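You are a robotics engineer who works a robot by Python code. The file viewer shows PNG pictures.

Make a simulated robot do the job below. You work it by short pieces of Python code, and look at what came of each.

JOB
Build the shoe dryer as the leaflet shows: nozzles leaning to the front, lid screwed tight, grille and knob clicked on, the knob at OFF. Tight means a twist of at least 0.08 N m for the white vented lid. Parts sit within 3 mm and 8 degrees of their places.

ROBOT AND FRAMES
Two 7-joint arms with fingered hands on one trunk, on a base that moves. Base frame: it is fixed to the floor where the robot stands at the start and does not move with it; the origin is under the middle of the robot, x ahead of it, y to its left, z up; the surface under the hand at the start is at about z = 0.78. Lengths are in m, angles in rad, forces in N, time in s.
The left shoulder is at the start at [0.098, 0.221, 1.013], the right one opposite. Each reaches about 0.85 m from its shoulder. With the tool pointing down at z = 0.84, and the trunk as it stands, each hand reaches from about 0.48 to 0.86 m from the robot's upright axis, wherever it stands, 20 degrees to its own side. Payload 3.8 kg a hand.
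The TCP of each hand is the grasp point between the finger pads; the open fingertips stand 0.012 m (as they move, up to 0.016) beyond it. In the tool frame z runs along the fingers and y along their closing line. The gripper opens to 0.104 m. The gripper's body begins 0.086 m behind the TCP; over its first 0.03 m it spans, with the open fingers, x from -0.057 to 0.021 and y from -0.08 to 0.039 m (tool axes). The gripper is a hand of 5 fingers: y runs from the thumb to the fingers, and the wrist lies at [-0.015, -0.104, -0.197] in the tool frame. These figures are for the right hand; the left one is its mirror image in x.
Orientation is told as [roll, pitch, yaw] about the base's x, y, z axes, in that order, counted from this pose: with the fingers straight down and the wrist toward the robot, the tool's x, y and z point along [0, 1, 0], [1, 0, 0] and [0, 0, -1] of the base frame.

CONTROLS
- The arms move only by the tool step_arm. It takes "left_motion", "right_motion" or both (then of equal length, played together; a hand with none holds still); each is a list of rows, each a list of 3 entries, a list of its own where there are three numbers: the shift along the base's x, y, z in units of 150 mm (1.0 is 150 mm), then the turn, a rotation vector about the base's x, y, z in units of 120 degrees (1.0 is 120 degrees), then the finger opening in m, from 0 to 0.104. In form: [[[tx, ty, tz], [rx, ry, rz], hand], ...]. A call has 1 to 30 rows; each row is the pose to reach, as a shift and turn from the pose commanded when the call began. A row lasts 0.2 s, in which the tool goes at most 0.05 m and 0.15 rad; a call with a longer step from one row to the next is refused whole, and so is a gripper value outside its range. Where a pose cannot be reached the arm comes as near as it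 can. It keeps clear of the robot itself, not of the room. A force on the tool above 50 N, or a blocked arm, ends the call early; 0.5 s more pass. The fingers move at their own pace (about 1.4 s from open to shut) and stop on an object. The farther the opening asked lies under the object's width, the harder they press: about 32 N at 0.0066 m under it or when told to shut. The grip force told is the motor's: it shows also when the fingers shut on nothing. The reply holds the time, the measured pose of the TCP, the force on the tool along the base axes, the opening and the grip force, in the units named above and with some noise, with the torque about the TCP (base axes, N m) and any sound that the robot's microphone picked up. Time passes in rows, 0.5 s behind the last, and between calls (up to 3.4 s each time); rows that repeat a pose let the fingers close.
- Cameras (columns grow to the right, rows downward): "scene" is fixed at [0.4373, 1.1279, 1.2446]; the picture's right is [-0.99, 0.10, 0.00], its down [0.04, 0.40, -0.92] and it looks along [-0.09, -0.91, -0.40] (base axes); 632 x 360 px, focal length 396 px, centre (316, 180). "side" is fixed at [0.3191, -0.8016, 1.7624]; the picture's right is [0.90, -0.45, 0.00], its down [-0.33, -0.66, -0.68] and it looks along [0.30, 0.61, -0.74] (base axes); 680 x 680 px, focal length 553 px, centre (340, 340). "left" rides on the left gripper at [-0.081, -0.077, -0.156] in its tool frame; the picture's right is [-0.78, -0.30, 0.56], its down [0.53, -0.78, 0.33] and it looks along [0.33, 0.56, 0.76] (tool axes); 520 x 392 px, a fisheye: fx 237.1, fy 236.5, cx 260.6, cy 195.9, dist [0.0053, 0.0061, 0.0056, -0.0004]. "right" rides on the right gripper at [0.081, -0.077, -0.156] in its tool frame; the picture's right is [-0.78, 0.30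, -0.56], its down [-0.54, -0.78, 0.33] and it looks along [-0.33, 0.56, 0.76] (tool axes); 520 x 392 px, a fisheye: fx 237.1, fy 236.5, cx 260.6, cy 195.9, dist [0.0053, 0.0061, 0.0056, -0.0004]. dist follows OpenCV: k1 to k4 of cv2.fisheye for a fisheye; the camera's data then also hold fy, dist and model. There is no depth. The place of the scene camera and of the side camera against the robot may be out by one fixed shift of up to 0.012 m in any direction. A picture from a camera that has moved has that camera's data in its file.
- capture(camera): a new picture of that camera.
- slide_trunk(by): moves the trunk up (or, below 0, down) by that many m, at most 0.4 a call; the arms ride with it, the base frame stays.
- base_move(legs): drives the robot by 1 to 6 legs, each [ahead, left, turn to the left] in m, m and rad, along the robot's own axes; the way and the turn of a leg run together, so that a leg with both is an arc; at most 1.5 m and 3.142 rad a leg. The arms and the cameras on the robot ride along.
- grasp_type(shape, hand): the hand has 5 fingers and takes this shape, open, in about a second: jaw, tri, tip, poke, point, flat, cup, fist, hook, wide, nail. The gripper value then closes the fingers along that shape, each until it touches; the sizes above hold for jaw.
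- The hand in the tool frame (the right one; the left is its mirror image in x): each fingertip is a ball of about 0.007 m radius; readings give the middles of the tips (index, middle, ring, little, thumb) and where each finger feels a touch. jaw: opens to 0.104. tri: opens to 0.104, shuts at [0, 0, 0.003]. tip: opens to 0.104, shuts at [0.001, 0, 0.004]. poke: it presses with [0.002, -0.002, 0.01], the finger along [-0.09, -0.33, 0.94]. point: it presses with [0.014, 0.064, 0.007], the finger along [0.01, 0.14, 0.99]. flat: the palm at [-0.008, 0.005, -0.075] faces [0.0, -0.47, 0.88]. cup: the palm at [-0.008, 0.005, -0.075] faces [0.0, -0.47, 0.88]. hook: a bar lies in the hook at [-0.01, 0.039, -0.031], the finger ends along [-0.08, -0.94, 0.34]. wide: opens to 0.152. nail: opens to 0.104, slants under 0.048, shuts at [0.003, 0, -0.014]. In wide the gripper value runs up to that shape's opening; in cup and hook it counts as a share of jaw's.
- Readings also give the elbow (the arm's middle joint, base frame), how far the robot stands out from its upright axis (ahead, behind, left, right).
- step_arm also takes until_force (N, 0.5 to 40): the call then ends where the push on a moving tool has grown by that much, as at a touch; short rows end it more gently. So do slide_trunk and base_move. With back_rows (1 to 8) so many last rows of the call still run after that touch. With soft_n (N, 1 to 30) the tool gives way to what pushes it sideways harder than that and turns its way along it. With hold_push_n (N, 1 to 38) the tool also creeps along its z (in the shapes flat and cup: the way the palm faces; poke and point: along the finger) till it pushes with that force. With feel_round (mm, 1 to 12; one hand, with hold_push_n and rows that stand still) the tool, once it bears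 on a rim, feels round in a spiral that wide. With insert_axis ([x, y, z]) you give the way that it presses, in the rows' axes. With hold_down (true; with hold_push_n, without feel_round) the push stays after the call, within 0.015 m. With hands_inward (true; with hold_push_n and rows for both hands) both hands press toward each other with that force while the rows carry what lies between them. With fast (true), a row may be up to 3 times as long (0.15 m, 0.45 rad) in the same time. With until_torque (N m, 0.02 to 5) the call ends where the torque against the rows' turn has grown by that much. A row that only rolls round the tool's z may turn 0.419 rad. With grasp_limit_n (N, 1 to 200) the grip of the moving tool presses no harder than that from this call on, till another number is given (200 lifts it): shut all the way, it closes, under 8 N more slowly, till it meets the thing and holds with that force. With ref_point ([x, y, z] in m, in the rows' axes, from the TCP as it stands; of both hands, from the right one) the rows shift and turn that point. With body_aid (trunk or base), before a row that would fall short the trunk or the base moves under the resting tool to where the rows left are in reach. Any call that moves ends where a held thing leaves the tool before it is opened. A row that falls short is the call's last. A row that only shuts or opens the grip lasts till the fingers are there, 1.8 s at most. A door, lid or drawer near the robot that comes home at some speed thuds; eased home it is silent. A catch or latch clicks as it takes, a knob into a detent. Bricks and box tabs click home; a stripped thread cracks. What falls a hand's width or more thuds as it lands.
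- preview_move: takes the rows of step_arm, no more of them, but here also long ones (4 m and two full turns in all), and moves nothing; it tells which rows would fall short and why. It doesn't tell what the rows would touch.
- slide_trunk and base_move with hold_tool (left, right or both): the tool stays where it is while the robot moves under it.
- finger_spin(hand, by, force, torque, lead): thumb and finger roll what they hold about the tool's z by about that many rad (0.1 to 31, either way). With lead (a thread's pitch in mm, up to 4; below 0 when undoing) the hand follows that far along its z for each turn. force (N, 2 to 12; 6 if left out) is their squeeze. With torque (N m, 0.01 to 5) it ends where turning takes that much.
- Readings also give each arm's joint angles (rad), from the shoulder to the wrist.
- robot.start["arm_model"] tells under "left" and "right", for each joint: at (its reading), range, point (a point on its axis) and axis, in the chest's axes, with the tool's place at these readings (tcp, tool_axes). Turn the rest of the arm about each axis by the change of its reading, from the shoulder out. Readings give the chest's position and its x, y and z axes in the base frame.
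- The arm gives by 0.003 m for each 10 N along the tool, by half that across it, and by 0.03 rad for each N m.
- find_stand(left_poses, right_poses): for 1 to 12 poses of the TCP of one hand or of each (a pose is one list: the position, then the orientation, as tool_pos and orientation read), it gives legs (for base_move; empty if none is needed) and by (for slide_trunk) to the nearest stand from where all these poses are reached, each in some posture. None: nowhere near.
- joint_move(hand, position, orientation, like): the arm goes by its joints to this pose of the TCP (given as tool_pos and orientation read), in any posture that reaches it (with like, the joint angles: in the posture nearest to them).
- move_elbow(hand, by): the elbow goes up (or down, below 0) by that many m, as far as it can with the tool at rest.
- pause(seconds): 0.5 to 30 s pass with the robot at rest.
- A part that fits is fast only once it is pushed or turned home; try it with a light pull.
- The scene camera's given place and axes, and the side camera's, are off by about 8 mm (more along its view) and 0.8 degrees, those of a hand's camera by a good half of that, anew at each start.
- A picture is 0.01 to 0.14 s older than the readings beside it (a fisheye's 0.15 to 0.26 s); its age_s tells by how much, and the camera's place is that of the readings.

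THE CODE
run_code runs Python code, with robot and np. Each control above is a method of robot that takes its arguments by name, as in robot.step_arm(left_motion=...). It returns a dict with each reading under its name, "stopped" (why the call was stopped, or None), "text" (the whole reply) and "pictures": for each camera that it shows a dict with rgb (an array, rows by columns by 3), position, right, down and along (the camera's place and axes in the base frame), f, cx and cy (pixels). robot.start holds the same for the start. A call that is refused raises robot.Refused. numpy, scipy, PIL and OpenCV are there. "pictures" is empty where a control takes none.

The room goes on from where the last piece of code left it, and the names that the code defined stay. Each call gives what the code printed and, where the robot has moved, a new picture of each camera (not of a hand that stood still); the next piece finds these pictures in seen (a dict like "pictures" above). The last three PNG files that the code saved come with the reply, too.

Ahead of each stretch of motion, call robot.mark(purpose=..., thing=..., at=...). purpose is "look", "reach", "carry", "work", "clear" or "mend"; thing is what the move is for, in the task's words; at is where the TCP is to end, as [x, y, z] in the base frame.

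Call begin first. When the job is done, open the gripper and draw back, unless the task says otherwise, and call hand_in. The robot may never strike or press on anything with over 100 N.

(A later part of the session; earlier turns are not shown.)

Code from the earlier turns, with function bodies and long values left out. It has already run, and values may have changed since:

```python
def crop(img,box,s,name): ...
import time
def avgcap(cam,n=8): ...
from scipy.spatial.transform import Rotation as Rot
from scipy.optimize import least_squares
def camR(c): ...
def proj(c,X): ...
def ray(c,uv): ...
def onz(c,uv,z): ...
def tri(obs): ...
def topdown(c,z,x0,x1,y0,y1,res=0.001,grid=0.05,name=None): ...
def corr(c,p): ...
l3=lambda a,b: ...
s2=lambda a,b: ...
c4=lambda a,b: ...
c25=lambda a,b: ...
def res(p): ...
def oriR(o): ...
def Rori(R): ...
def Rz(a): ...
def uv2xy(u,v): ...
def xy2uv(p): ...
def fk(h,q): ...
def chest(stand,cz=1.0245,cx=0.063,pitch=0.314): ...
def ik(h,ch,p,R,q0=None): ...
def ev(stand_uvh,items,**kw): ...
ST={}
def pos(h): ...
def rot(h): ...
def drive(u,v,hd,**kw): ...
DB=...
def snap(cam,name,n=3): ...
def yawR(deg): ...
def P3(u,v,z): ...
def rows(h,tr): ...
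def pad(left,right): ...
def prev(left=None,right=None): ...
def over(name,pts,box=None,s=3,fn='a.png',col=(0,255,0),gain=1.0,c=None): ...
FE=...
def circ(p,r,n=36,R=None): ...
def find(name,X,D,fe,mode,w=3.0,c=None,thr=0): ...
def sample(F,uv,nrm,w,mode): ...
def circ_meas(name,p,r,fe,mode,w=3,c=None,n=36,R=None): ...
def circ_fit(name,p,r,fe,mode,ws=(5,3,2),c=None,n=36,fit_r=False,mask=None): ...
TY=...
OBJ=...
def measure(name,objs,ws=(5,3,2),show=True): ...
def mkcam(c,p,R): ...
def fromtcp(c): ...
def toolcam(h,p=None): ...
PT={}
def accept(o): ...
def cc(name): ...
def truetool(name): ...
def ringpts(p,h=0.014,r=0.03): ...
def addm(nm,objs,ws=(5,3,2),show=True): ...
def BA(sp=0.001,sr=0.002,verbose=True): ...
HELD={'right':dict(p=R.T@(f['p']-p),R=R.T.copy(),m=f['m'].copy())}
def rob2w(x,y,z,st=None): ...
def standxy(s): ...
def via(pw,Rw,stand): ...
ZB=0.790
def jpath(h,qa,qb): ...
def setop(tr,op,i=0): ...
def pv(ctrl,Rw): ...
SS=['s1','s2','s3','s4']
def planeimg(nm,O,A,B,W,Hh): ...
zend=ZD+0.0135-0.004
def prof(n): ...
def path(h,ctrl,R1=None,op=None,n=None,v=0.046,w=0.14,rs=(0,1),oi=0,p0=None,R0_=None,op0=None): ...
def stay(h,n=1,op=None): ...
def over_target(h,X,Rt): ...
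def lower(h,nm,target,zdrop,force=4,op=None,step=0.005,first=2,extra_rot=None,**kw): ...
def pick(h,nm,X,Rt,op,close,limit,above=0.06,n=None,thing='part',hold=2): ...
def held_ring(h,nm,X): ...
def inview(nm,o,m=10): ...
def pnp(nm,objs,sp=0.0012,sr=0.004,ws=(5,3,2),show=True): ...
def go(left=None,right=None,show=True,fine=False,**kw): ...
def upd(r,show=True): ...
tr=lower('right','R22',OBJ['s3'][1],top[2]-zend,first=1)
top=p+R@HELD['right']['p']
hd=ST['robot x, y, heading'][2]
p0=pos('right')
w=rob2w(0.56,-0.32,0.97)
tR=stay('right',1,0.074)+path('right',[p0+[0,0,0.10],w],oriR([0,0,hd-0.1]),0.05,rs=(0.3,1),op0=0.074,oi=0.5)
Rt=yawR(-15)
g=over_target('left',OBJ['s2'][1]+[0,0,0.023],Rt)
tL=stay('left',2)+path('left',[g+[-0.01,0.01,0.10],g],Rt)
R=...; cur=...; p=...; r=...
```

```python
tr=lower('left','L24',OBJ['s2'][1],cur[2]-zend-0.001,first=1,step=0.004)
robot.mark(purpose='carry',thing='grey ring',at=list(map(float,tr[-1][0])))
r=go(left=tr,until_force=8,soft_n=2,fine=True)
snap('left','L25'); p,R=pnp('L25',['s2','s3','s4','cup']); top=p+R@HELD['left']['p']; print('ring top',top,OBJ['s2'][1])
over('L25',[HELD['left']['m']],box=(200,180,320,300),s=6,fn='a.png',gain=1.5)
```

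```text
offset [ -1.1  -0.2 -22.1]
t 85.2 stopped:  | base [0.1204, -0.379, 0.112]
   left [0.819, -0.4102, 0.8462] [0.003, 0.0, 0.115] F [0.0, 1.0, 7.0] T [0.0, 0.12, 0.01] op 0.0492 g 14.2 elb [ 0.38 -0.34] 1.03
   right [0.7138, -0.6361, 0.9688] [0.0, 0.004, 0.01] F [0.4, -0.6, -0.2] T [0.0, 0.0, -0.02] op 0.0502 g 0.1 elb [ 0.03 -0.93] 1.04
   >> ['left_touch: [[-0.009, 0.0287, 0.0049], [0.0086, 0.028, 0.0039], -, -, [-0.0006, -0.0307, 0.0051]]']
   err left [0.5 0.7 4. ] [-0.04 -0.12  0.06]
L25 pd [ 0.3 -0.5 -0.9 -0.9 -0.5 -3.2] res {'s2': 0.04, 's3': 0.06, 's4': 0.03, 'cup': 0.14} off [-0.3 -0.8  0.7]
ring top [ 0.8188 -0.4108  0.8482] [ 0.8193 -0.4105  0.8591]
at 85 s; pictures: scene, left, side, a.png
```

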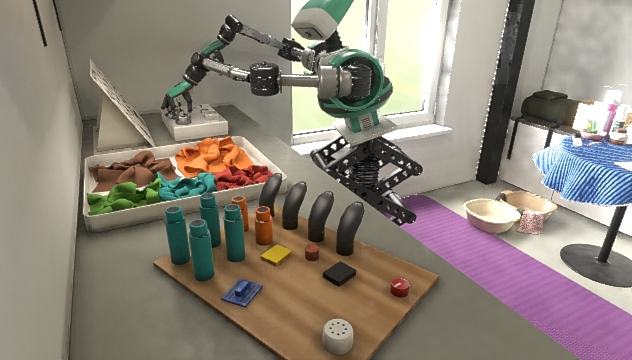

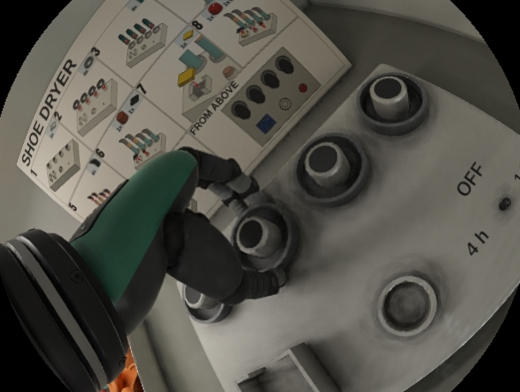

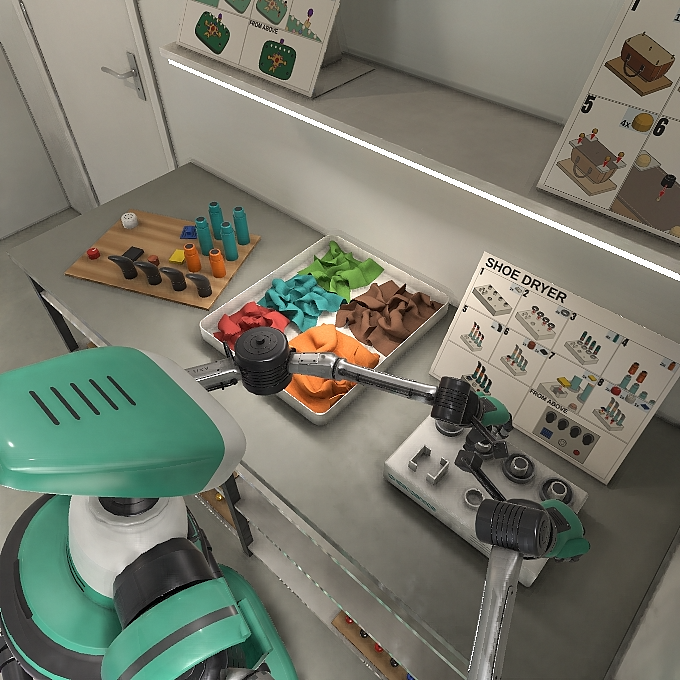

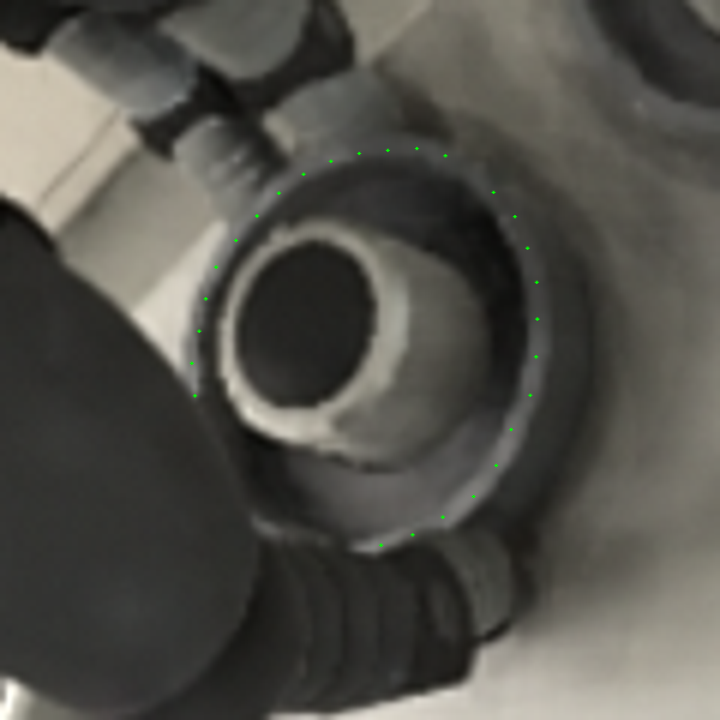

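```python
SP2=(-0.03,0.12,5)
p0=pos('left'); pw,Rw=via(np.r_[OBJ['tD'][1][:2],0.955],yawR(-10),SP2)
robot.mark(purpose='clear',thing='grey ring',at=list(map(float,pw)))
r=go(left=stay('left',1,0.074)+path('left',[p0+[0,0,0.10],pw],Rw,0.048,rs=(0.3,1),op0=0.074,oi=0.5),show=False)
snap('left','L26'); snap('right','R26'); snap('side','S26'); pnp('L26',SS+['cup']); pnp('R26',SS+['cup'])
robot.mark(purpose='reach',thing='teal tube',at=list(map(float,OBJ['tD'][1])))
r=drive(*SP2)
snap('left','L27'); snap('right','R27'); pnp('L27','pel oA oB tA tB tD'.split()); pnp('R27','tA tB tC tD oA oB pel'.split())
obs=[('R0',[l3(1190,5),l3(1290,147),l3(1372,300),l3(1440,468)]),('S0',[s2(338,122),s2(850,338),s2(1358,553)]),('L0',[l3(228,215),l3(300,115),l3(385,10)])]
def lres(x):
    a=P3(x[0],0,x[1]); d=P3(x[2],1,0); d/=np.linalg.norm(d); r=[]
    for nm,us in obs:
        c=cc(nm); n_=np.cross(a-c['position'],d); n_/=np.linalg.norm(n_); r+=list(ray(c,np.array(us))@n_*c['f'])
    return r
s=least_squares(lres,[0.7,1.28,0]); print('LED u,z,slope',s.x,np.round(s.fun,1))
def line(u,z): return np.array([P3(u,v,z) for v in np.arange(-1,0.32,0.02)])
over('S0',[line(s.x[0],s.x[1]),line(s.x[0]-0.02,s.x[1]+0.004),line(s.x[0]-0.02,s.x[1]+0.024)],box=(140,20,440,200),s=4,fn='a.png')
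over('L27',[circ(OBJ[k][1],0.0105)[0] for k in('tA','tB','tC','tD')],fn='b.png',gain=1.3)
```

```text
L26 pd [-0.5  0.5 -0.  -1.2 -1.2 -1.9] res {'s1': 0.01, 's2': 0.04, 's3': 0.02, 's4': 0.04} off [-0.2  0.9  0.2]
R26 pd [-0.3 -0.  -0.5  1.7 -0.6 -2.2] res {'s1': 0.0, 's2': 0.08, 's3': 0.04, 's4': 0.05, 'cup': 0.07} off [-0.1  0.6  0.3]
leg [-0.0481  0.5171] 0.3552664625997165 goal [-0.0724  0.1003] 0.4672664625997165
t 92.6 stopped:  | base [-0.0761, 0.1058, 0.454]
   left [0.5388, 0.4719, 0.9542] [-0.002, 0.003, 0.195] F [-1.0, -0.5, -0.2] T [-0.03, 0.02, 0.03] op 0.0475 g 0.1 elb [0.32 0.46] 1.06
   right [0.5736, 0.0678, 0.9675] [-0.004, 0.005, 0.353] F [0.6, 0.2, 0.0] T [-0.01, -0.04, -0.01] op 0.0502 g 0.0 elb [ 0.21 -0.35] 1.04
L27 pd [ 1.2 -1.2  0.3  3.   3.2  0.9] res {'pel': 0.19, 'oA': 0.15, 'oB': 0.18, 'tA': 0.06, 'tB': 0.09, 'tD': 0.22} off [ 1.5 -2.  -0.7]
R27 pd [ 0.8  0.7 -0.5  1.9  0.9  1. ] res {'tA': 0.11, 'tB': 0.12, 'oA': 0.23} off [ 0.1 -0.8  0.7]
LED u,z,slope [ 0.7223  1.273  -0.0043] [ 0.9  0.1 -0.8 -0.9  0.   0.1 -0.1  0.5 -0.5 -0.1]
at 93 s; pictures: scene, right, left, side, a.png, b.png
```

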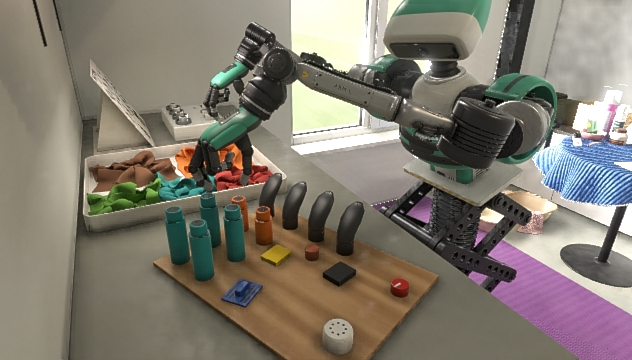

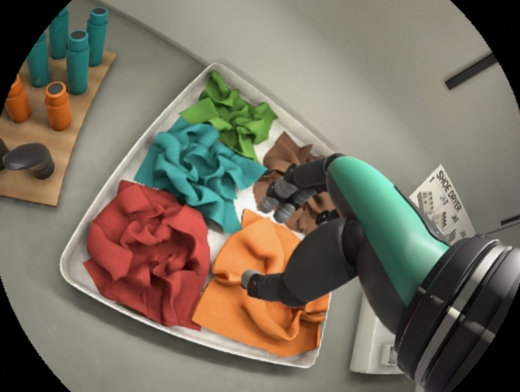

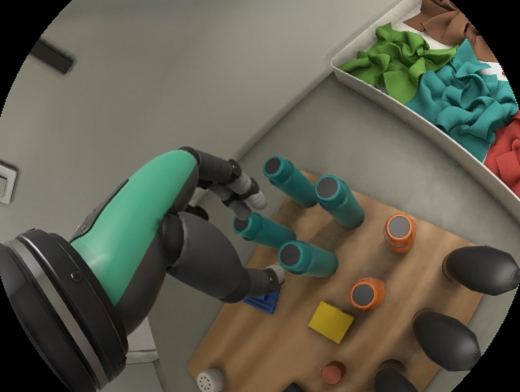

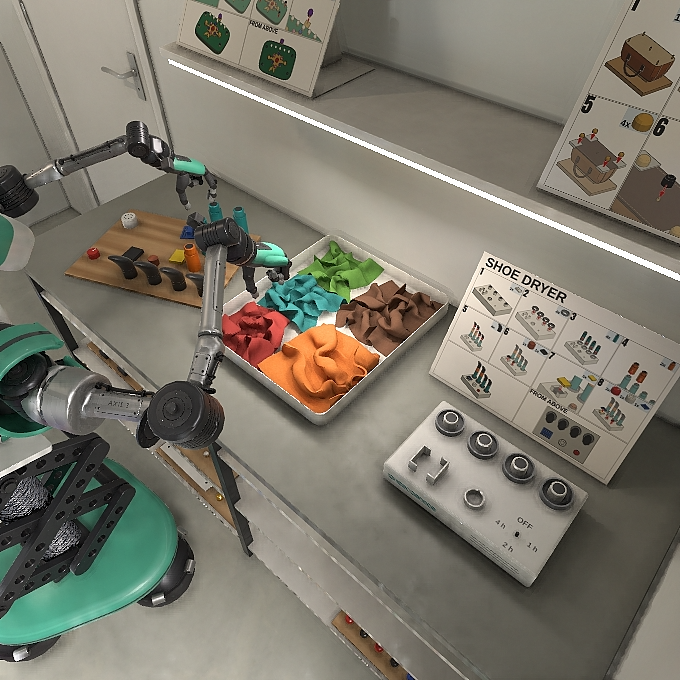

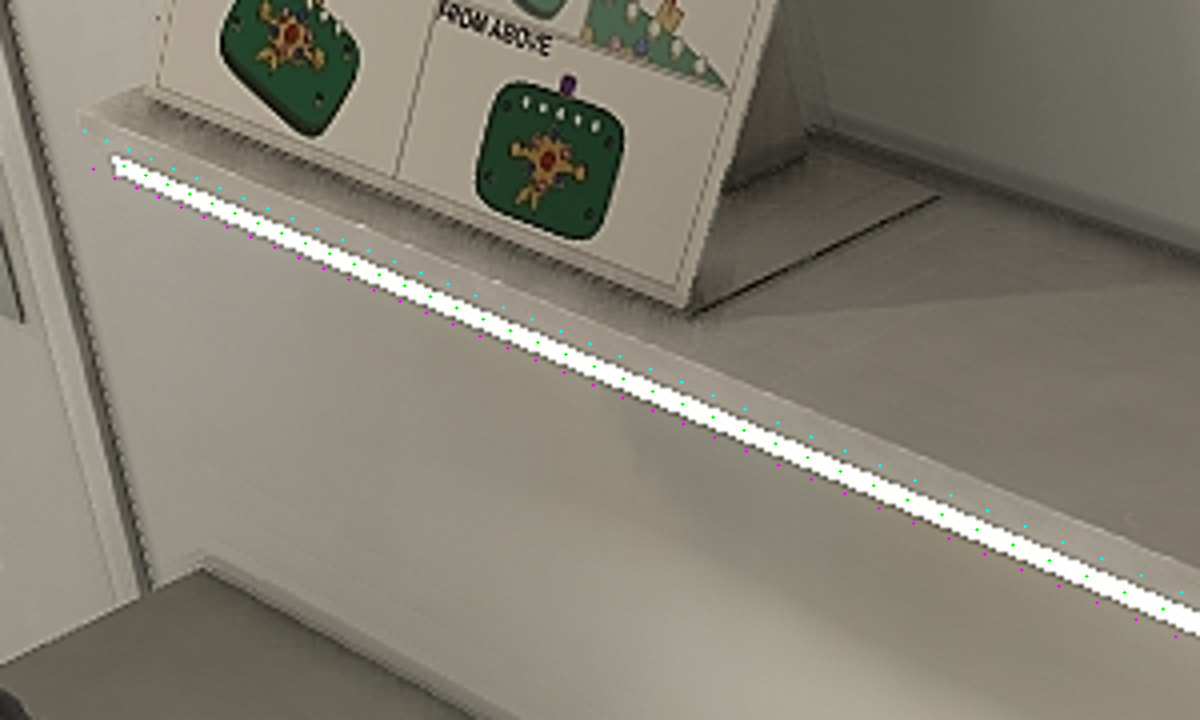

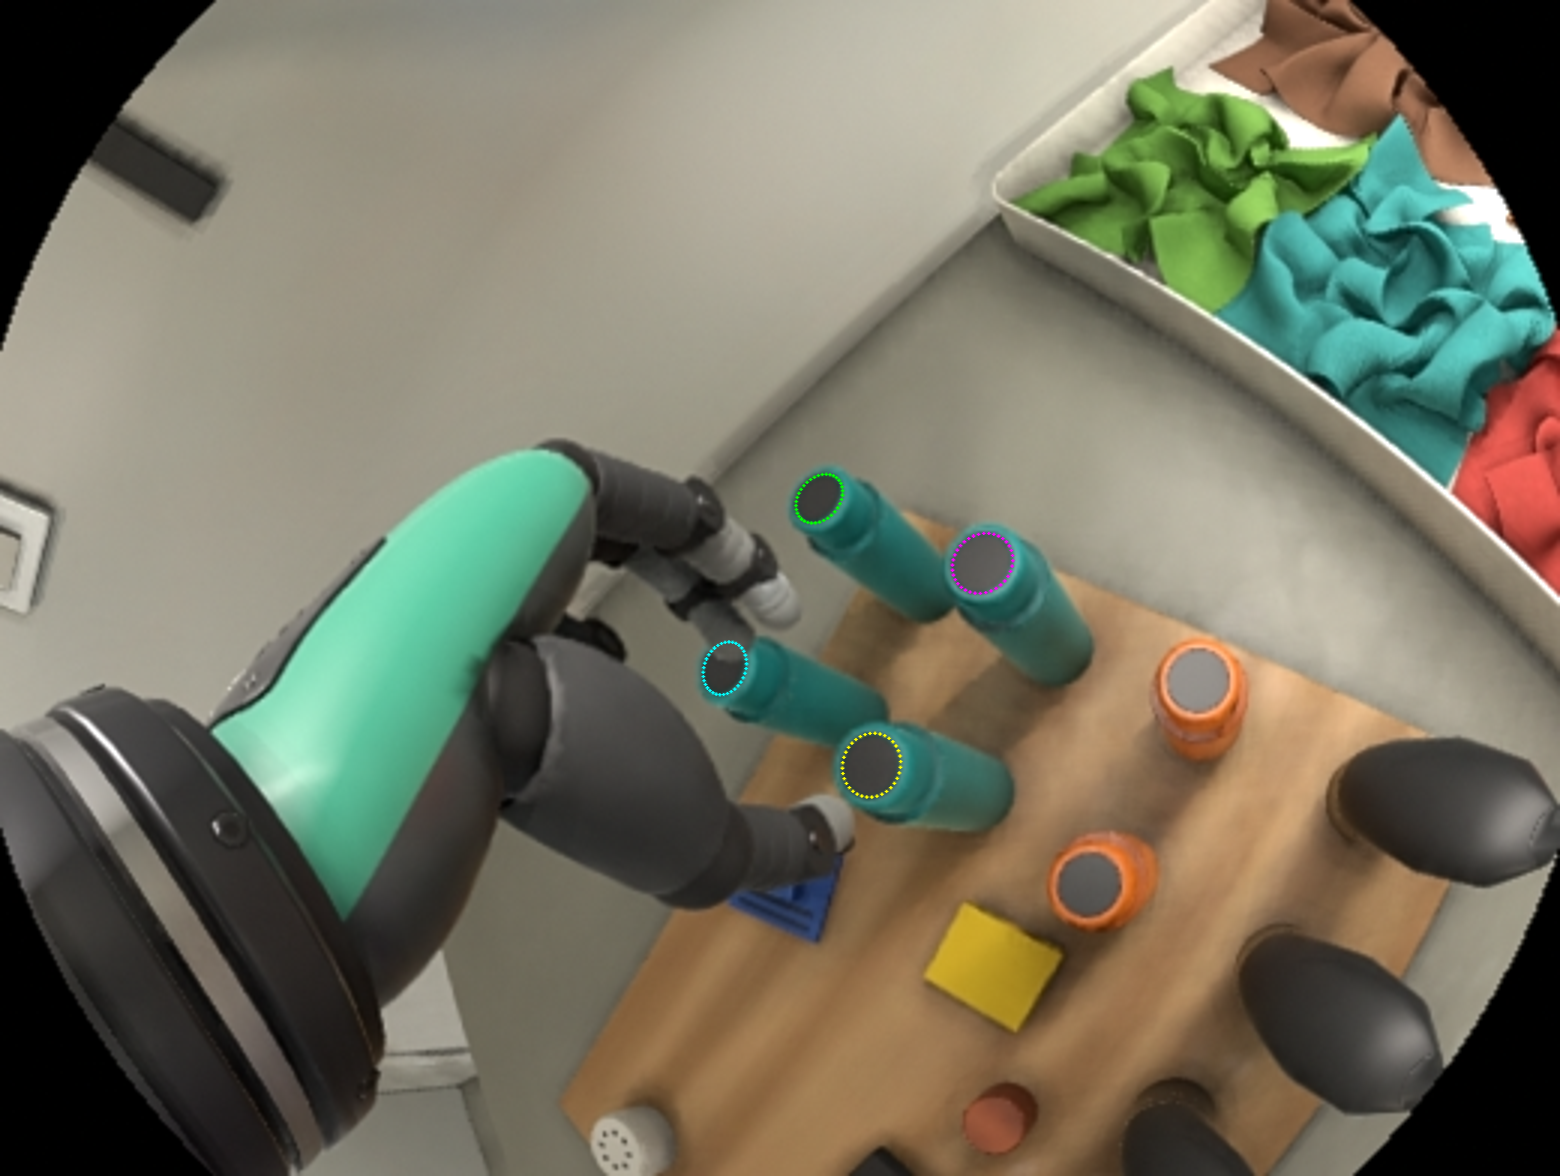

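```python
def dropPT(keep):
    for k in [k for k in PT if k[0] not in keep]: del PT[k]
t=time.time(); accept(BA(sp=0.0012,sr=0.0035)); print(time.time()-t); print({k:np.round(v[1],4).tolist() for k,v in OBJ.items()})
def tubepts(top,H,ax=np.array([0,0,1.]),rs=0.014,rb=0.017,ls=0.020):
    top=np.array(top); Rr=Rot.align_vectors([ax],[[0,0,1]])[0].as_matrix()
    return [circ(top-0.002*ax,rs,24,Rr)[0],circ(top-ls*ax,rb,24,Rr)[0],circ(top-H*ax,rb,24,Rr)[0]]
over('C1',tubepts(OBJ['tC'][1],OBJ['tC'][1][2]-ZB)+tubepts(OBJ['oB'][1],OBJ['oB'][1][2]-ZB),box=(180,195,290,290),s=11,fn='a.png',gain=1.5)
over('L6',tubepts(OBJ['tD'][1],OBJ['tC'][1][2]-ZB)+tubepts(OBJ['oB'][1],OBJ['oB'][1][2]-ZB),box=(320,10,440,110),s=10,fn='b.png',gain=1.5)
```

```text
cost 92.3 n 673
  left [ 1.1  1.7  4.3 -4.3  1.6 -3. ]
  right [-4.1  0.1 -0.7  6.8 -5.6  1.1]
  scene [ -9.    0.9  -5.3  -9.4   2.  -11.1]
  side [ 3.3  2.  -4.1  1.5 -5.4  2.7]
 tips [-1.7 -0.2 -1.9  1.2  3.1  0.3 -0.8  0.1 -0.3 -0.5 -1.6  1.9] [-0.8 -0.  -0.2 -0.2 -0.7  0.6  0.2  0.1]
13.108394861221313
{'r1': [0.4348, 0.5524, 0.8037], 'r2': [0.4362, 0.6572, 0.8037], 'r3': [0.3085, 0.634, 0.8037], 'r4': [0.2587, 0.5287, 0.8036], 'tA': [0.6389, 0.4713, 0.8999], 'tB': [0.5857, 0.4186, 0.9], 'tC': [0.5863, 0.5246, 0.8999], 'tD': [0.5334, 0.472, 0.8999], 'oA': [0.5323, 0.3659, 0.8653], 'oB': [0.4797, 0.4191, 0.8655], 'knob': [0.2429, 0.5989, 0.8067], 'pel': [0.3856, 0.4861, 0.8115], 'lid': [0.367, 0.7029, 0.8177], 's1': [0.7907, -0.3401, 0.859], 's2': [0.8191, -0.4108, 0.8589], 's3': [0.8474, -0.4815, 0.8589], 's4': [0.8757, -0.5522, 0.8589], 'cup': [0.7372, -0.4954, 0.8467]}
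at 93 s; pictures: a.png, b.png
```

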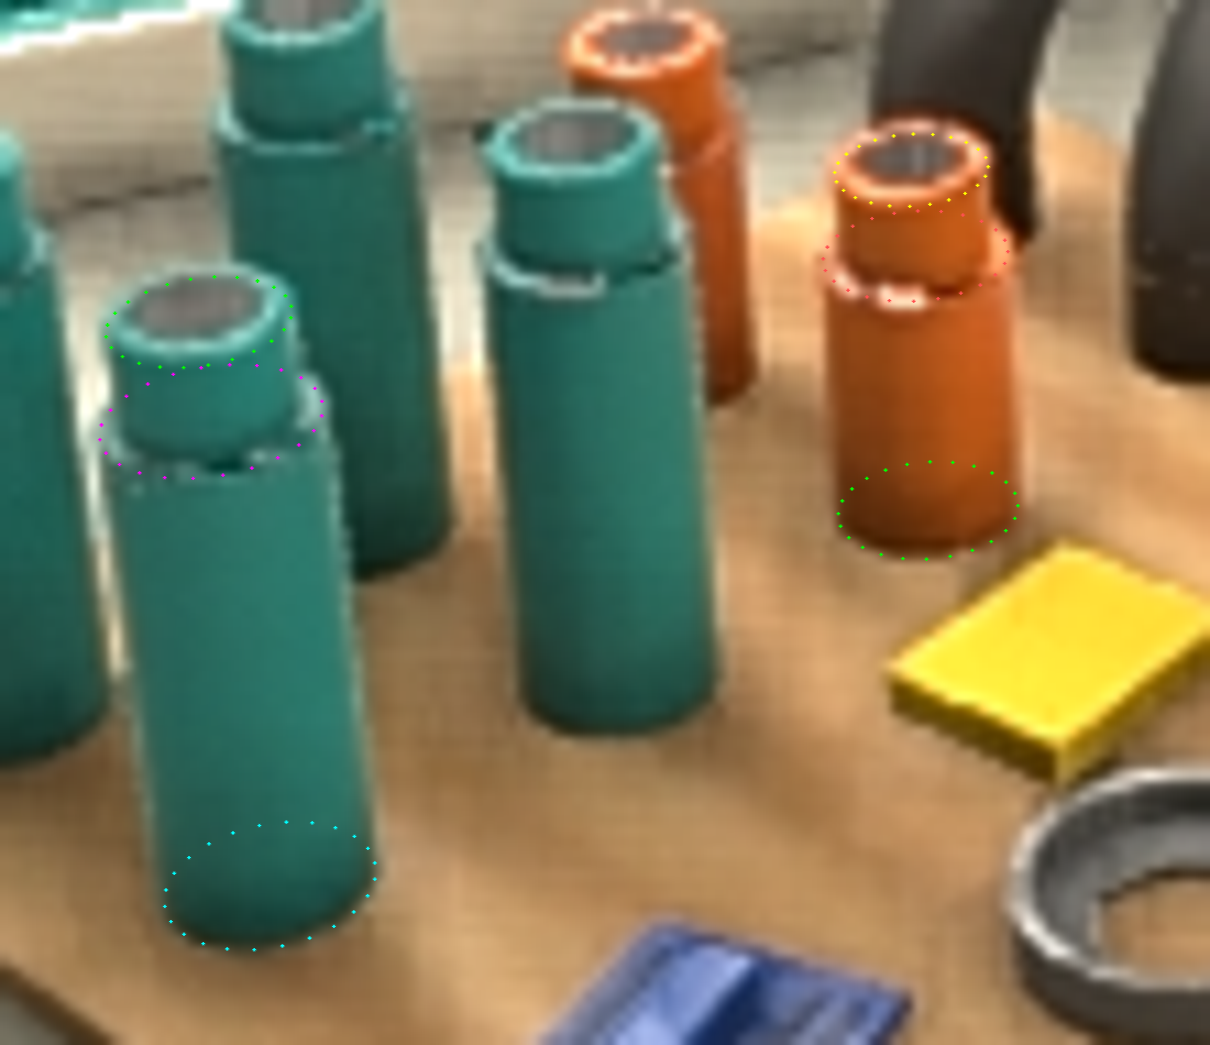

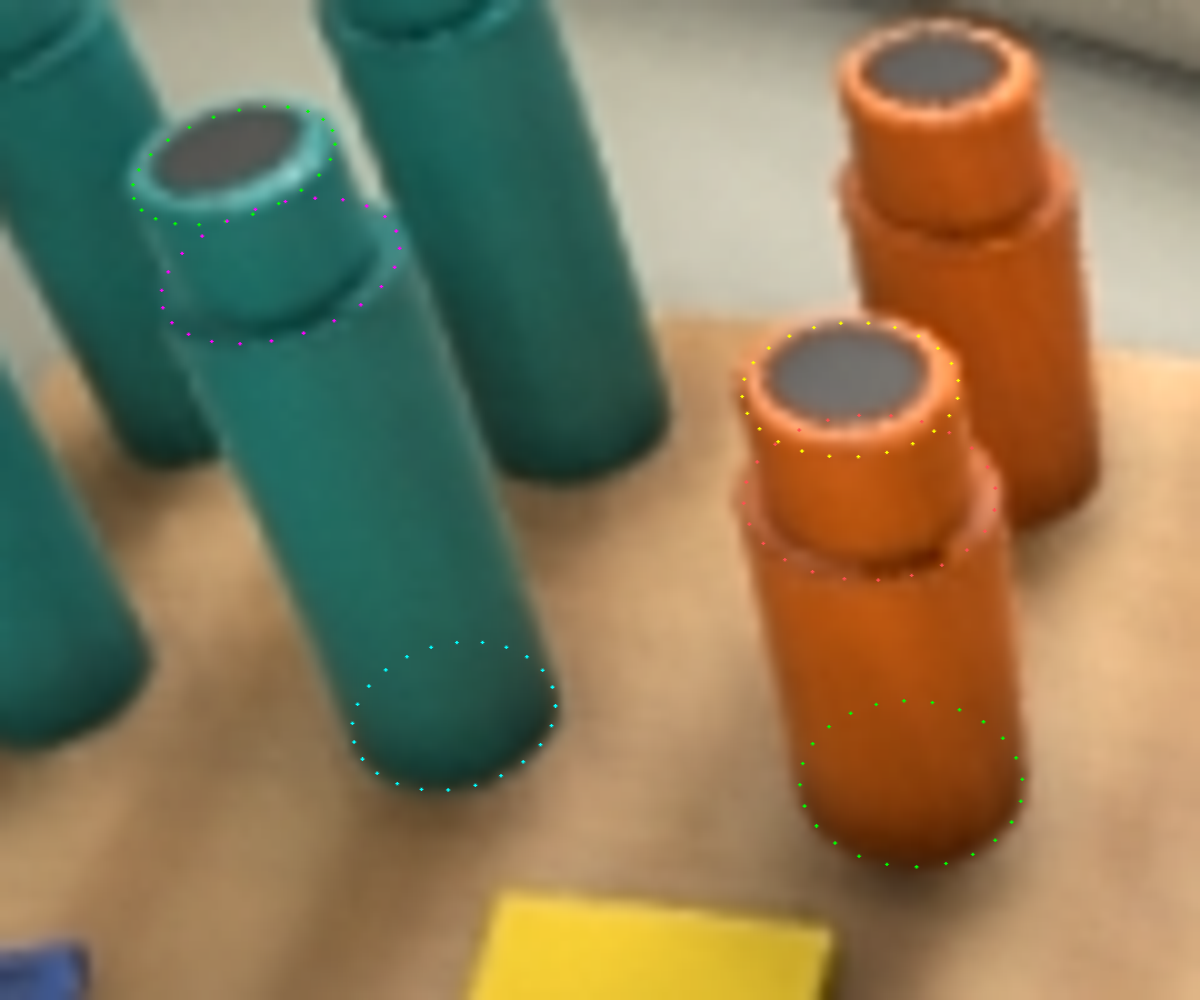

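```python
r=pick('left','L27',OBJ['tD'][1]-[0,0,0.006],yawR(-10),0.048,0.015,20,above=0.03,thing='teal tube'); print(r['left_fingertips'])
snap('left','L28'); snap('scene','C28'); p,R=pnp('L28','pel oA oB tA tB'.split())
over('L28',tubepts(OBJ['tD'][1],0.1095,rb=0.0173,ls=0.019)+[circ(OBJ['tD'][1],0.0105)[0]],box=(200,170,380,310),s=7,fn='a.png',gain=1.5)
over('C28',tubepts(OBJ['tD'][1],0.1095,rb=0.0173,ls=0.019),box=(180,170,290,290),s=9,fn='b.png',gain=1.5)
```

```text
t 95.8 stopped:  | base [-0.076, 0.1056, 0.454]
   left [0.5323, 0.4727, 0.8949] [0.0, 0.003, 0.202] F [-0.02, 0.16, -0.03] T [0.02, 0.0, 0.0] op 0.0219 g 19.6 elb [0.32 0.48] 1.03
   right [0.5737, 0.0662, 0.9673] [-0.002, 0.005, 0.353] F [0.24, -0.01, -0.11] T [0.01, 0.01, -0.01] op 0.0502 g 0.0 elb [ 0.21 -0.35] 1.04
   >> ['left_touch: [[-0.0069, 0.0143, 0.004], [0.0075, 0.0129, 0.0035], -, -, [-0.0006, -0.0129, 0.0034]]']
   err left [ 0.3 -0.8  0.1] [-0.03  0.17 -0.2 ]
[[-0.0092, 0.0175, 0.0039], [0.0103, 0.0173, 0.0024], [0.0254, -0.0059, -0.0647], [0.0373, -0.0054, -0.0699], [-0.0004, -0.0182, 0.002]]
L28 pd [ 0.8  0.2  0.4  0.2  0.3 -0.1] res {'oA': 0.06, 'oB': 0.07, 'tA': 0.04, 'tB': 0.03} off [-0.1 -0.5 -0.9]
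at 96 s; pictures: scene, left, side, a.png, b.png
```

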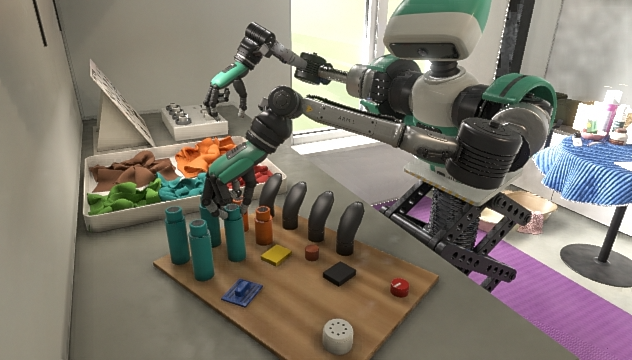

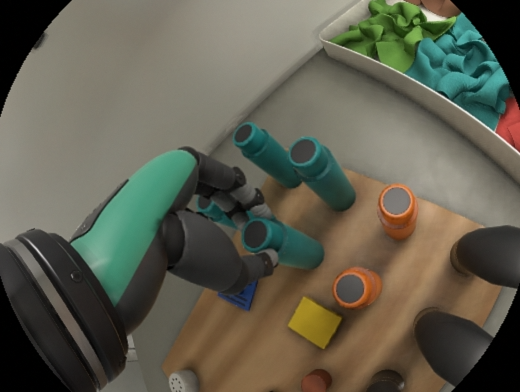

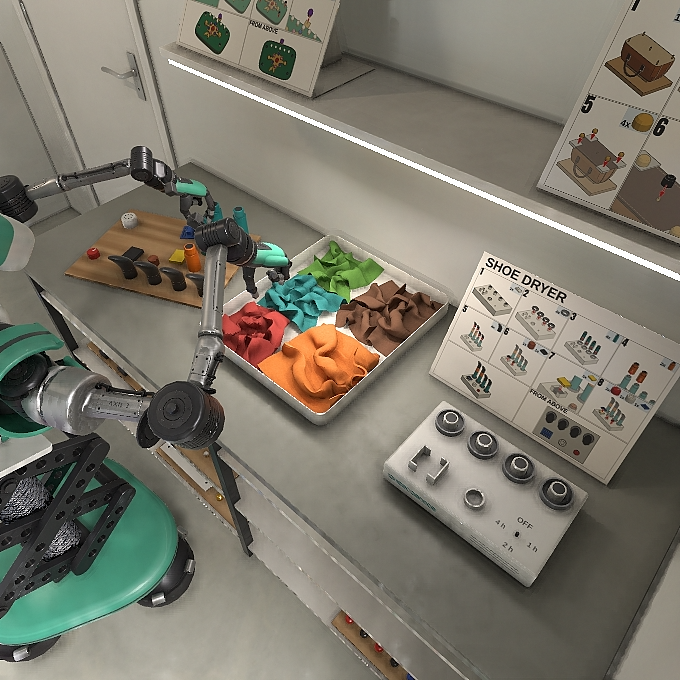

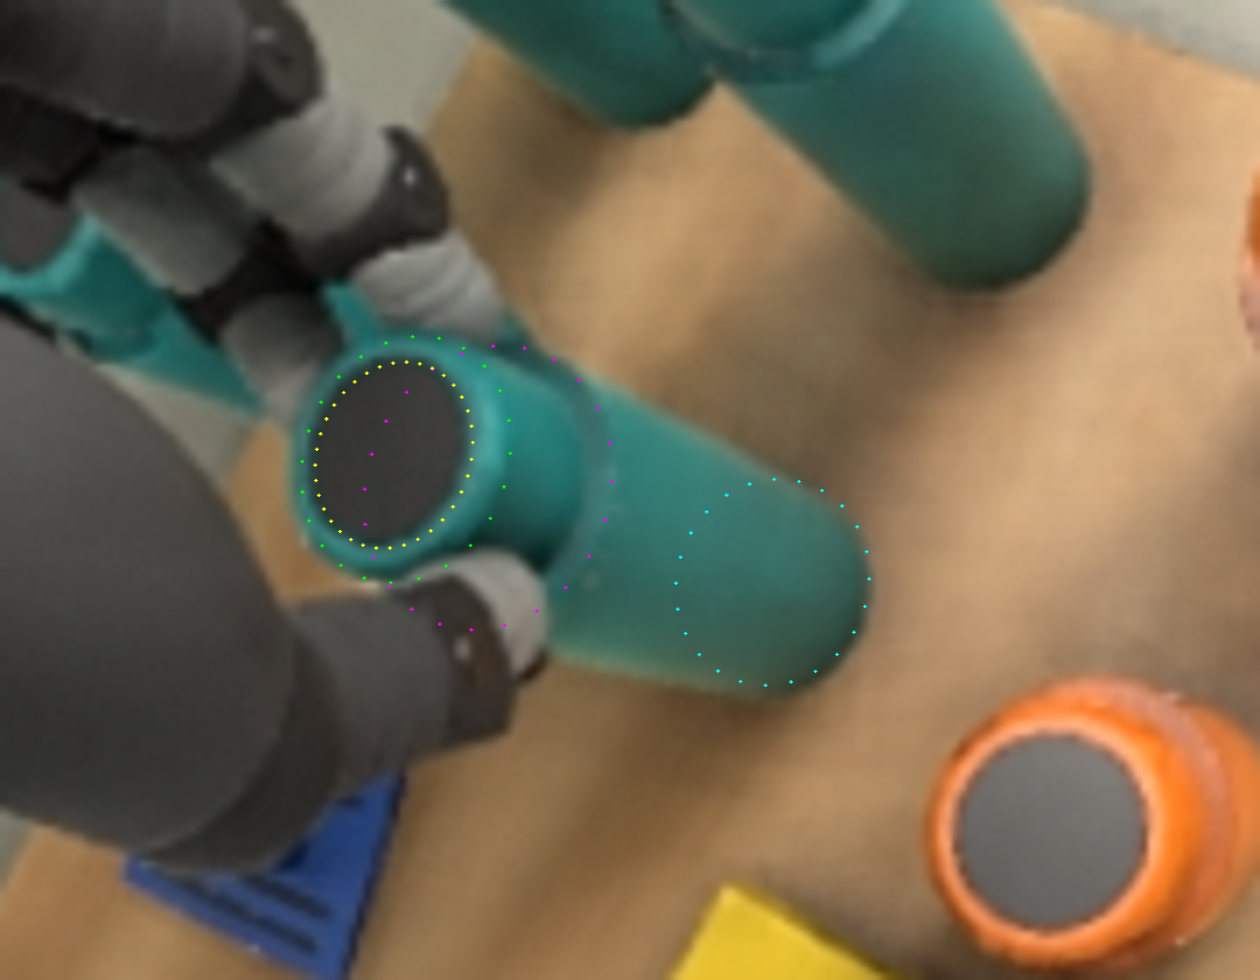

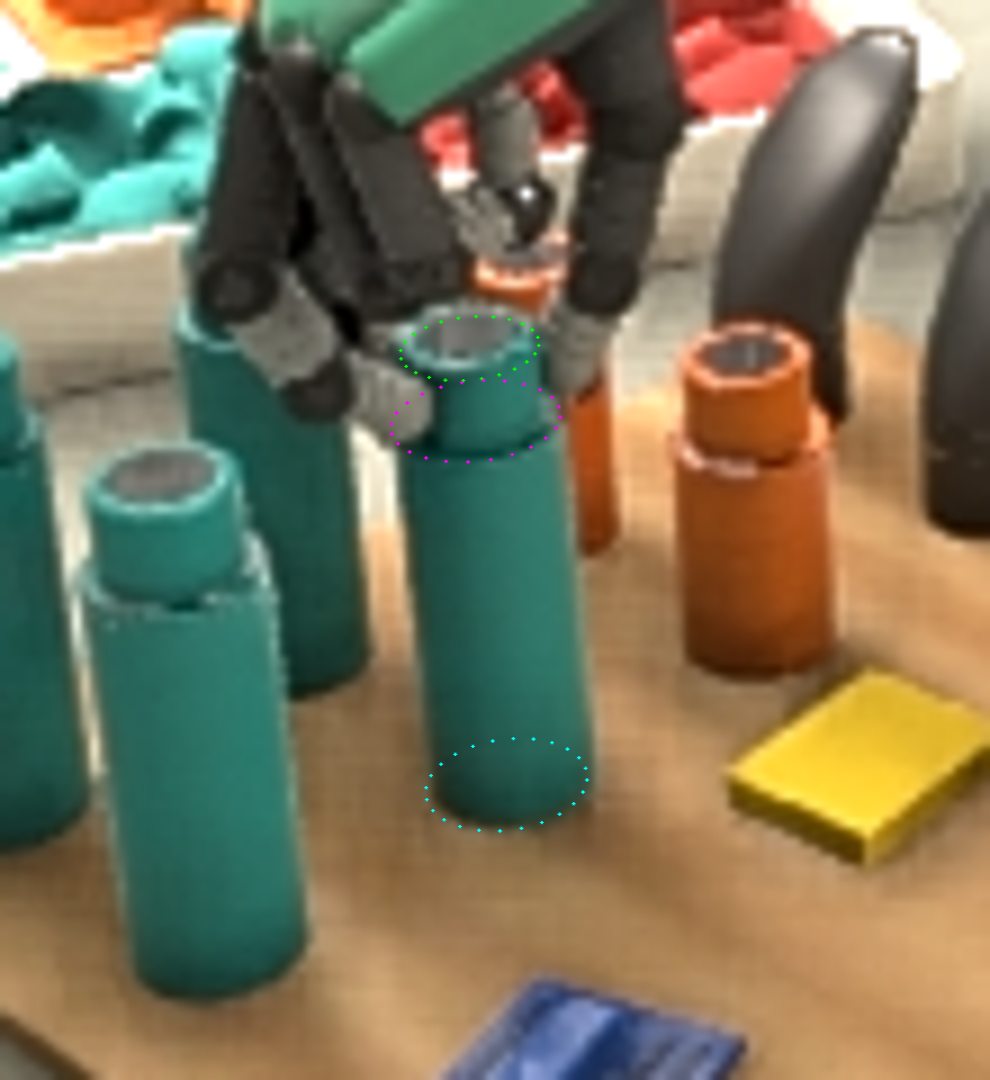

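```python
FE['tealb']=lambda I:I[...,1]-I[...,0]; FE['orb']=lambda I:I[...,0]-I[...,2]
def axR(ax): 
    ax=ax/np.linalg.norm(ax); v=np.cross([0,0,1.],ax); s=np.linalg.norm(v)
    return np.eye(3) if s<1e-9 and ax[2]>0 else (np.diag([1.,-1,-1]) if s<1e-9 else Rot.from_rotvec(v/s*np.arctan2(s,ax[2])).as_matrix())
def cyl_sil(c,B,ax,r,hs,narc=15,arc=75):
    """silhouette of a cylinder standing on B along ax, seen from above: side points at heights hs, near bottom arc"""
    v=np.asarray(c['position'])-B; e1=v-(v@ax)*ax; D=np.linalg.norm(e1); e1/=D; e2=np.cross(ax,e1); a=np.arccos(r/D); X=[];N=[];T=[]
    for sgn in(1,-1):
        n=np.cos(a)*e1+sgn*np.sin(a)*e2
        for hh in hs: X.append(B+hh*ax+r*n); N.append(n); T.append(ax)
    for b in np.radians(np.linspace(-arc,arc,narc)):
        n=np.cos(b)*e1+np.sin(b)*e2; X.append(B+r*n); N.append(n*0.3-ax); T.append(np.cross(ax,n))
    X,N,T=map(np.array,(X,N,T)); uv=proj(c,X); t=proj(c,X+1e-4*T)-uv; nr=np.stack([t[:,1],-t[:,0]],-1); nr/=np.linalg.norm(nr,axis=1,keepdims=True)
    cen=proj(c,B+ax*0.01); nr*=np.sign(np.sum(nr*(uv-cen),1))[:,None]
    return uv,nr
def fit_tube(nm,top,bot,kind,c=None,show=True,hmax=None):
    """in the tool frame unless c is given; the top keeps its depth"""
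    h=DB[nm]['cam']; c=toolcam(h) if c is None else c; top=np.array(top,float); bot=np.array(bot,float); H=np.linalg.norm(top-bot)
    fe={'teal':'tealb','orange':'orb'}[kind]; F=FE[fe](DB[nm]['rgb']); r=0.0173
    f=circ_fit(nm,top,0.0105,TY[kind]['fe'],'up',ws=(4,3,2),c=c,fit_r=True); top=f['p']
    hs=np.linspace(0.004,(H-0.04) if hmax is None else hmax,10); sg=np.sign(bot[2]-top[2])
    def B(x): return np.r_[x[:2],top[2]+sg*np.sqrt(H**2-np.sum((x[:2]-top[:2])**2))]
    def model(x): b=B(x); return cyl_sil(c,b,(top-b)/H,x[2],hs)
    x=np.r_[bot[:2],r]
    for w in(5,3,2):
        uv,nr=model(x); d,st=sample(F,uv,nr,w,'down'); m=uv+d[:,None]*nr; ok=st>0.25*np.percentile(st,70)
        s=least_squares(lambda x:np.sum((model(x)[0]-m)*nr,1)[ok],x,loss='cauchy',f_scale=0.3,x_scale=0.001); x=s.x
    b=B(x); ax=(top-b)/H
    if show: print(nm,'top',np.round(top*1000,1),'rd %.4f'%f['r'],'bot',np.round(b*1000,1),'r %.4f'%x[2],'rms %.2f'%np.sqrt(np.mean(s.fun**2)),'n',ok.sum(),'tilt',np.round(np.degrees(np.arcsin(ax[:2])),2))
    return dict(top=top,p=b,ax=ax,m=np.vstack([m[ok],f['m']]),kind=kind,H=H)
p,R=truetool('L28'); T0=OBJ['tD'][1]
HELD['left']=fit_tube('L28',R.T@(T0-p),R.T@(T0-[0,0,0.1095]-p),'teal'); print('stood at',np.round(R.T@(T0-p)*1000,1),np.round(R.T@(T0-[0,0,0.1095]-p)*1000,1))
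# check of the method on an untouched tube
c=cc('L28'); f=fit_tube('L28',OBJ['tB'][1],OBJ['tB'][1]-[0,0,0.1095],'teal',c=c); f=fit_tube('L28',OBJ['tA'][1],OBJ['tA'][1]-[0,0,0.1095],'teal',c=c)
hd=ST['robot x, y, heading'][2]; p0=pos('left'); w=rob2w(0.58,0.30,1.02)
tL=path('left',[p0+[0,0,0.17],w],oriR([0,0,hd-0.05]),rs=(0.35,1))
g=OBJ['tB'][1]+[0,0,0.04]; tR=stay('right',6)+path('right',[g+[0,0,0.05],g],yawR(0),0.048)
r=prev(tL,tR)
over('L28',[HELD['left']['m']],box=(200,170,380,310),s=6,fn='a.png',gain=1.5)
```

```text
L28 top [-0.1  1.9 -5.9] rd 0.0107 bot [  0.6   0.1 103.6] r 0.0177 rms 0.15 n 34 tilt [-0.34  0.93]
stood at [-0.4  1.  -5.9] [ -0.4   1.4 103.6]
L28 top [585.8 418.6 900. ] rd 0.0107 bot [585.6 418.7 790.5] r 0.0176 rms 0.11 n 35 tilt [ 0.09 -0.04]
L28 top [638.9 471.3 899.9] rd 0.0102 bot [639.2 471.7 790.4] r 0.0174 rms 0.54 n 28 tilt [-0.16 -0.2 ]
preview 19 every row is in reach
left fingertips at the last pose, as now bent (base frame): [[0.334, 0.628, 1.015], [0.326, 0.645, 1.016], [0.299, 0.65, 1.084], [0.294, 0.661, 1.089], [0.298, 0.622, 1.017]]
right fingertips at the last pose, as now bent (base frame): [[0.612, 0.439, 0.937], [0.619, 0.422, 0.937], [0.589, 0.393, 0.996], [0.592, 0.381, 1.003], [0.555, 0.406, 0.938]]
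at 96 s; pictures: scene, side, a.png
```

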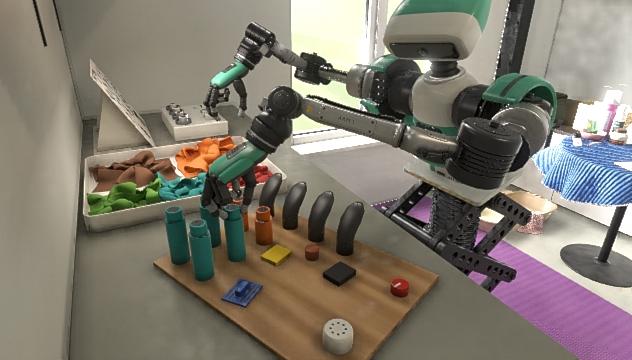

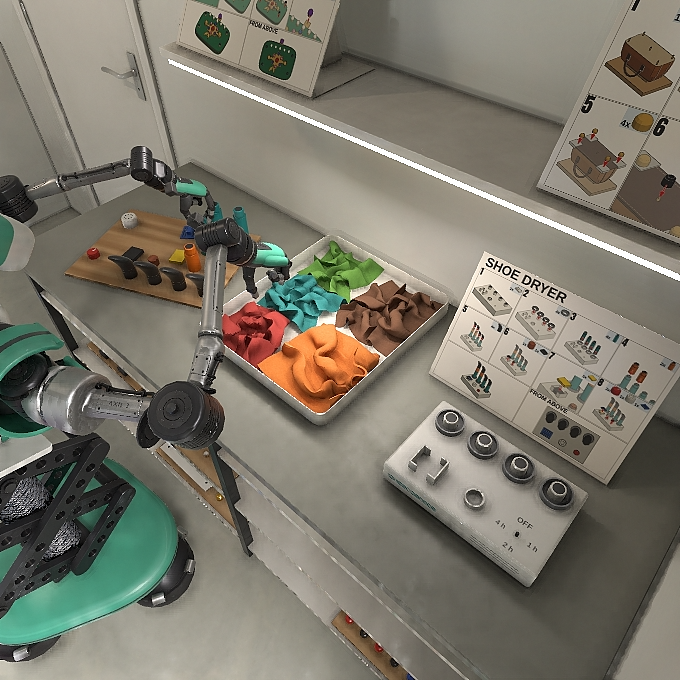

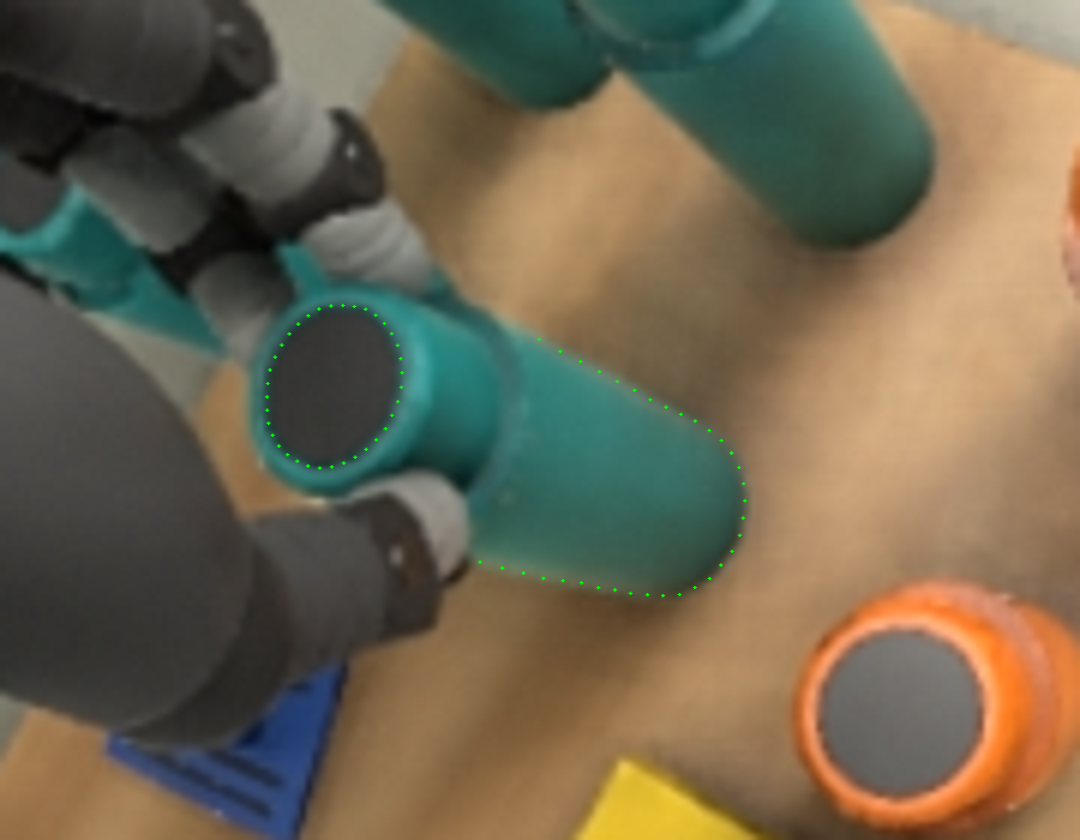

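```python
robot.mark(purpose='reach',thing='teal tube',at=list(map(float,g)))
r=go(tL,tR)
snap('left','L29'); f=fit_tube('L29',HELD['left']['top'],HELD['left']['p'],'teal')
snap('right','R29'); pnp('R29','tA tB tC oA oB pel'.split())
r=pick('right','R29',OBJ['tB'][1]-[0,0,0.006],yawR(0),0.048,0.015,20,above=0.02,thing='teal tube')
snap('right','R30'); p,R=pnp('R30','pel oA oB tA tC'.split()); T0=OBJ['tB'][1]
HELD['right']=fit_tube('R30',R.T@(T0-p),R.T@(T0-[0,0,0.1095]-p),'teal'); print('stood at',np.round(R.T@(T0-p)*1000,1),np.round(R.T@(T0-[0,0,0.1095]-p)*1000,1))
over('R30',[HELD['right']['m']],box=(140,170,320,310),s=5,fn='a.png',gain=1.5)
```

```text
t 99.9 stopped:  | base [-0.076, 0.1056, 0.454]
   left [0.3146, 0.6298, 1.0185] [0.004, -0.001, 0.402] F [-0.3, -0.2, -1.2] T [-0.01, 0.01, -0.02] op 0.0213 g 19.8 elb [0.17 0.62] 1.05
   right [0.5864, 0.4186, 0.9389] [0.003, -0.002, 0.381] F [0.7, 0.8, -0.5] T [-0.01, 0.03, 0.0] op 0.048 g 0.0 elb [ 0.37 -0.08] 1.07
   >> ['left_touch: [[-0.0078, 0.0141, 0.0048], [0.0075, 0.0133, 0.003], -, -, [-0.0009, -0.0141, 0.0032]]']
   err left [ 0.9  0.2 -1.5] [ 0.23  0.04 -0.11]
   err right [ 0.7 -0.  -1.1] [ 0.2  -0.04  0.06]
L29 top [-0.   1.4 -5.9] rd 0.0107 bot [  0.8   0.  103.6] r 0.0176 rms 0.14 n 34 tilt [-0.43  0.72]
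R29 pd [ 0.9 -0.2  0.2 -1.   0.8  0. ] res {'tA': 0.16, 'tB': 0.13, 'tC': 0.02, 'oA': 0.02, 'oB': 0.03, 'pel': 0.19} off [ 0.7 -0.6  0.5]
t 103.1 stopped:  | base [-0.076, 0.1056, 0.454]
   left [0.3146, 0.6297, 1.0185] [0.004, -0.001, 0.402] F [0.02, -0.02, -0.29] T [0.01, -0.03, -0.01] op 0.0213 g 19.9 elb [0.17 0.62] 1.05
   right [0.5861, 0.4187, 0.8931] [-0.004, 0.003, 0.381] F [-0.1, -0.04, -0.29] T [0.01, 0.01, 0.06] op 0.0205 g 20.0 elb [ 0.37 -0.09] 1.05
   >> ['left_touch: [[-0.0078, 0.0144, 0.0043], [0.0066, 0.0126, 0.0031], -, -, [-0.0013, -0.0135, 0.0031]]', 'right_touch: [[0.0073, 0.0128, 0.0034], [-0.0088, 0.0127, 0.003], -, -, [0.0007, -0.0122, 0.0022]]']
   err right [ 1.1 -0.6 -0.4] [-0.28  0.07  0.06]
R30 pd [-0.   0.1  0.4 -0.7  0.9  0.9] res {'oA': 0.03, 'oB': 0.05, 'tA': 0.05, 'tC': 0.03} off [ 0.2 -0.3 -0.3]
R30 top [-0.2  1.1 -7.3] rd 0.0105 bot [  0.   -1.6 102.2] r 0.0175 rms 0.14 n 34 tilt [-0.13  1.4 ]
stood at [ 0.4 -0.4 -7.3] [  0.9  -0.1 102.2]
at 103 s; pictures: scene, right, left, side, a.png
```

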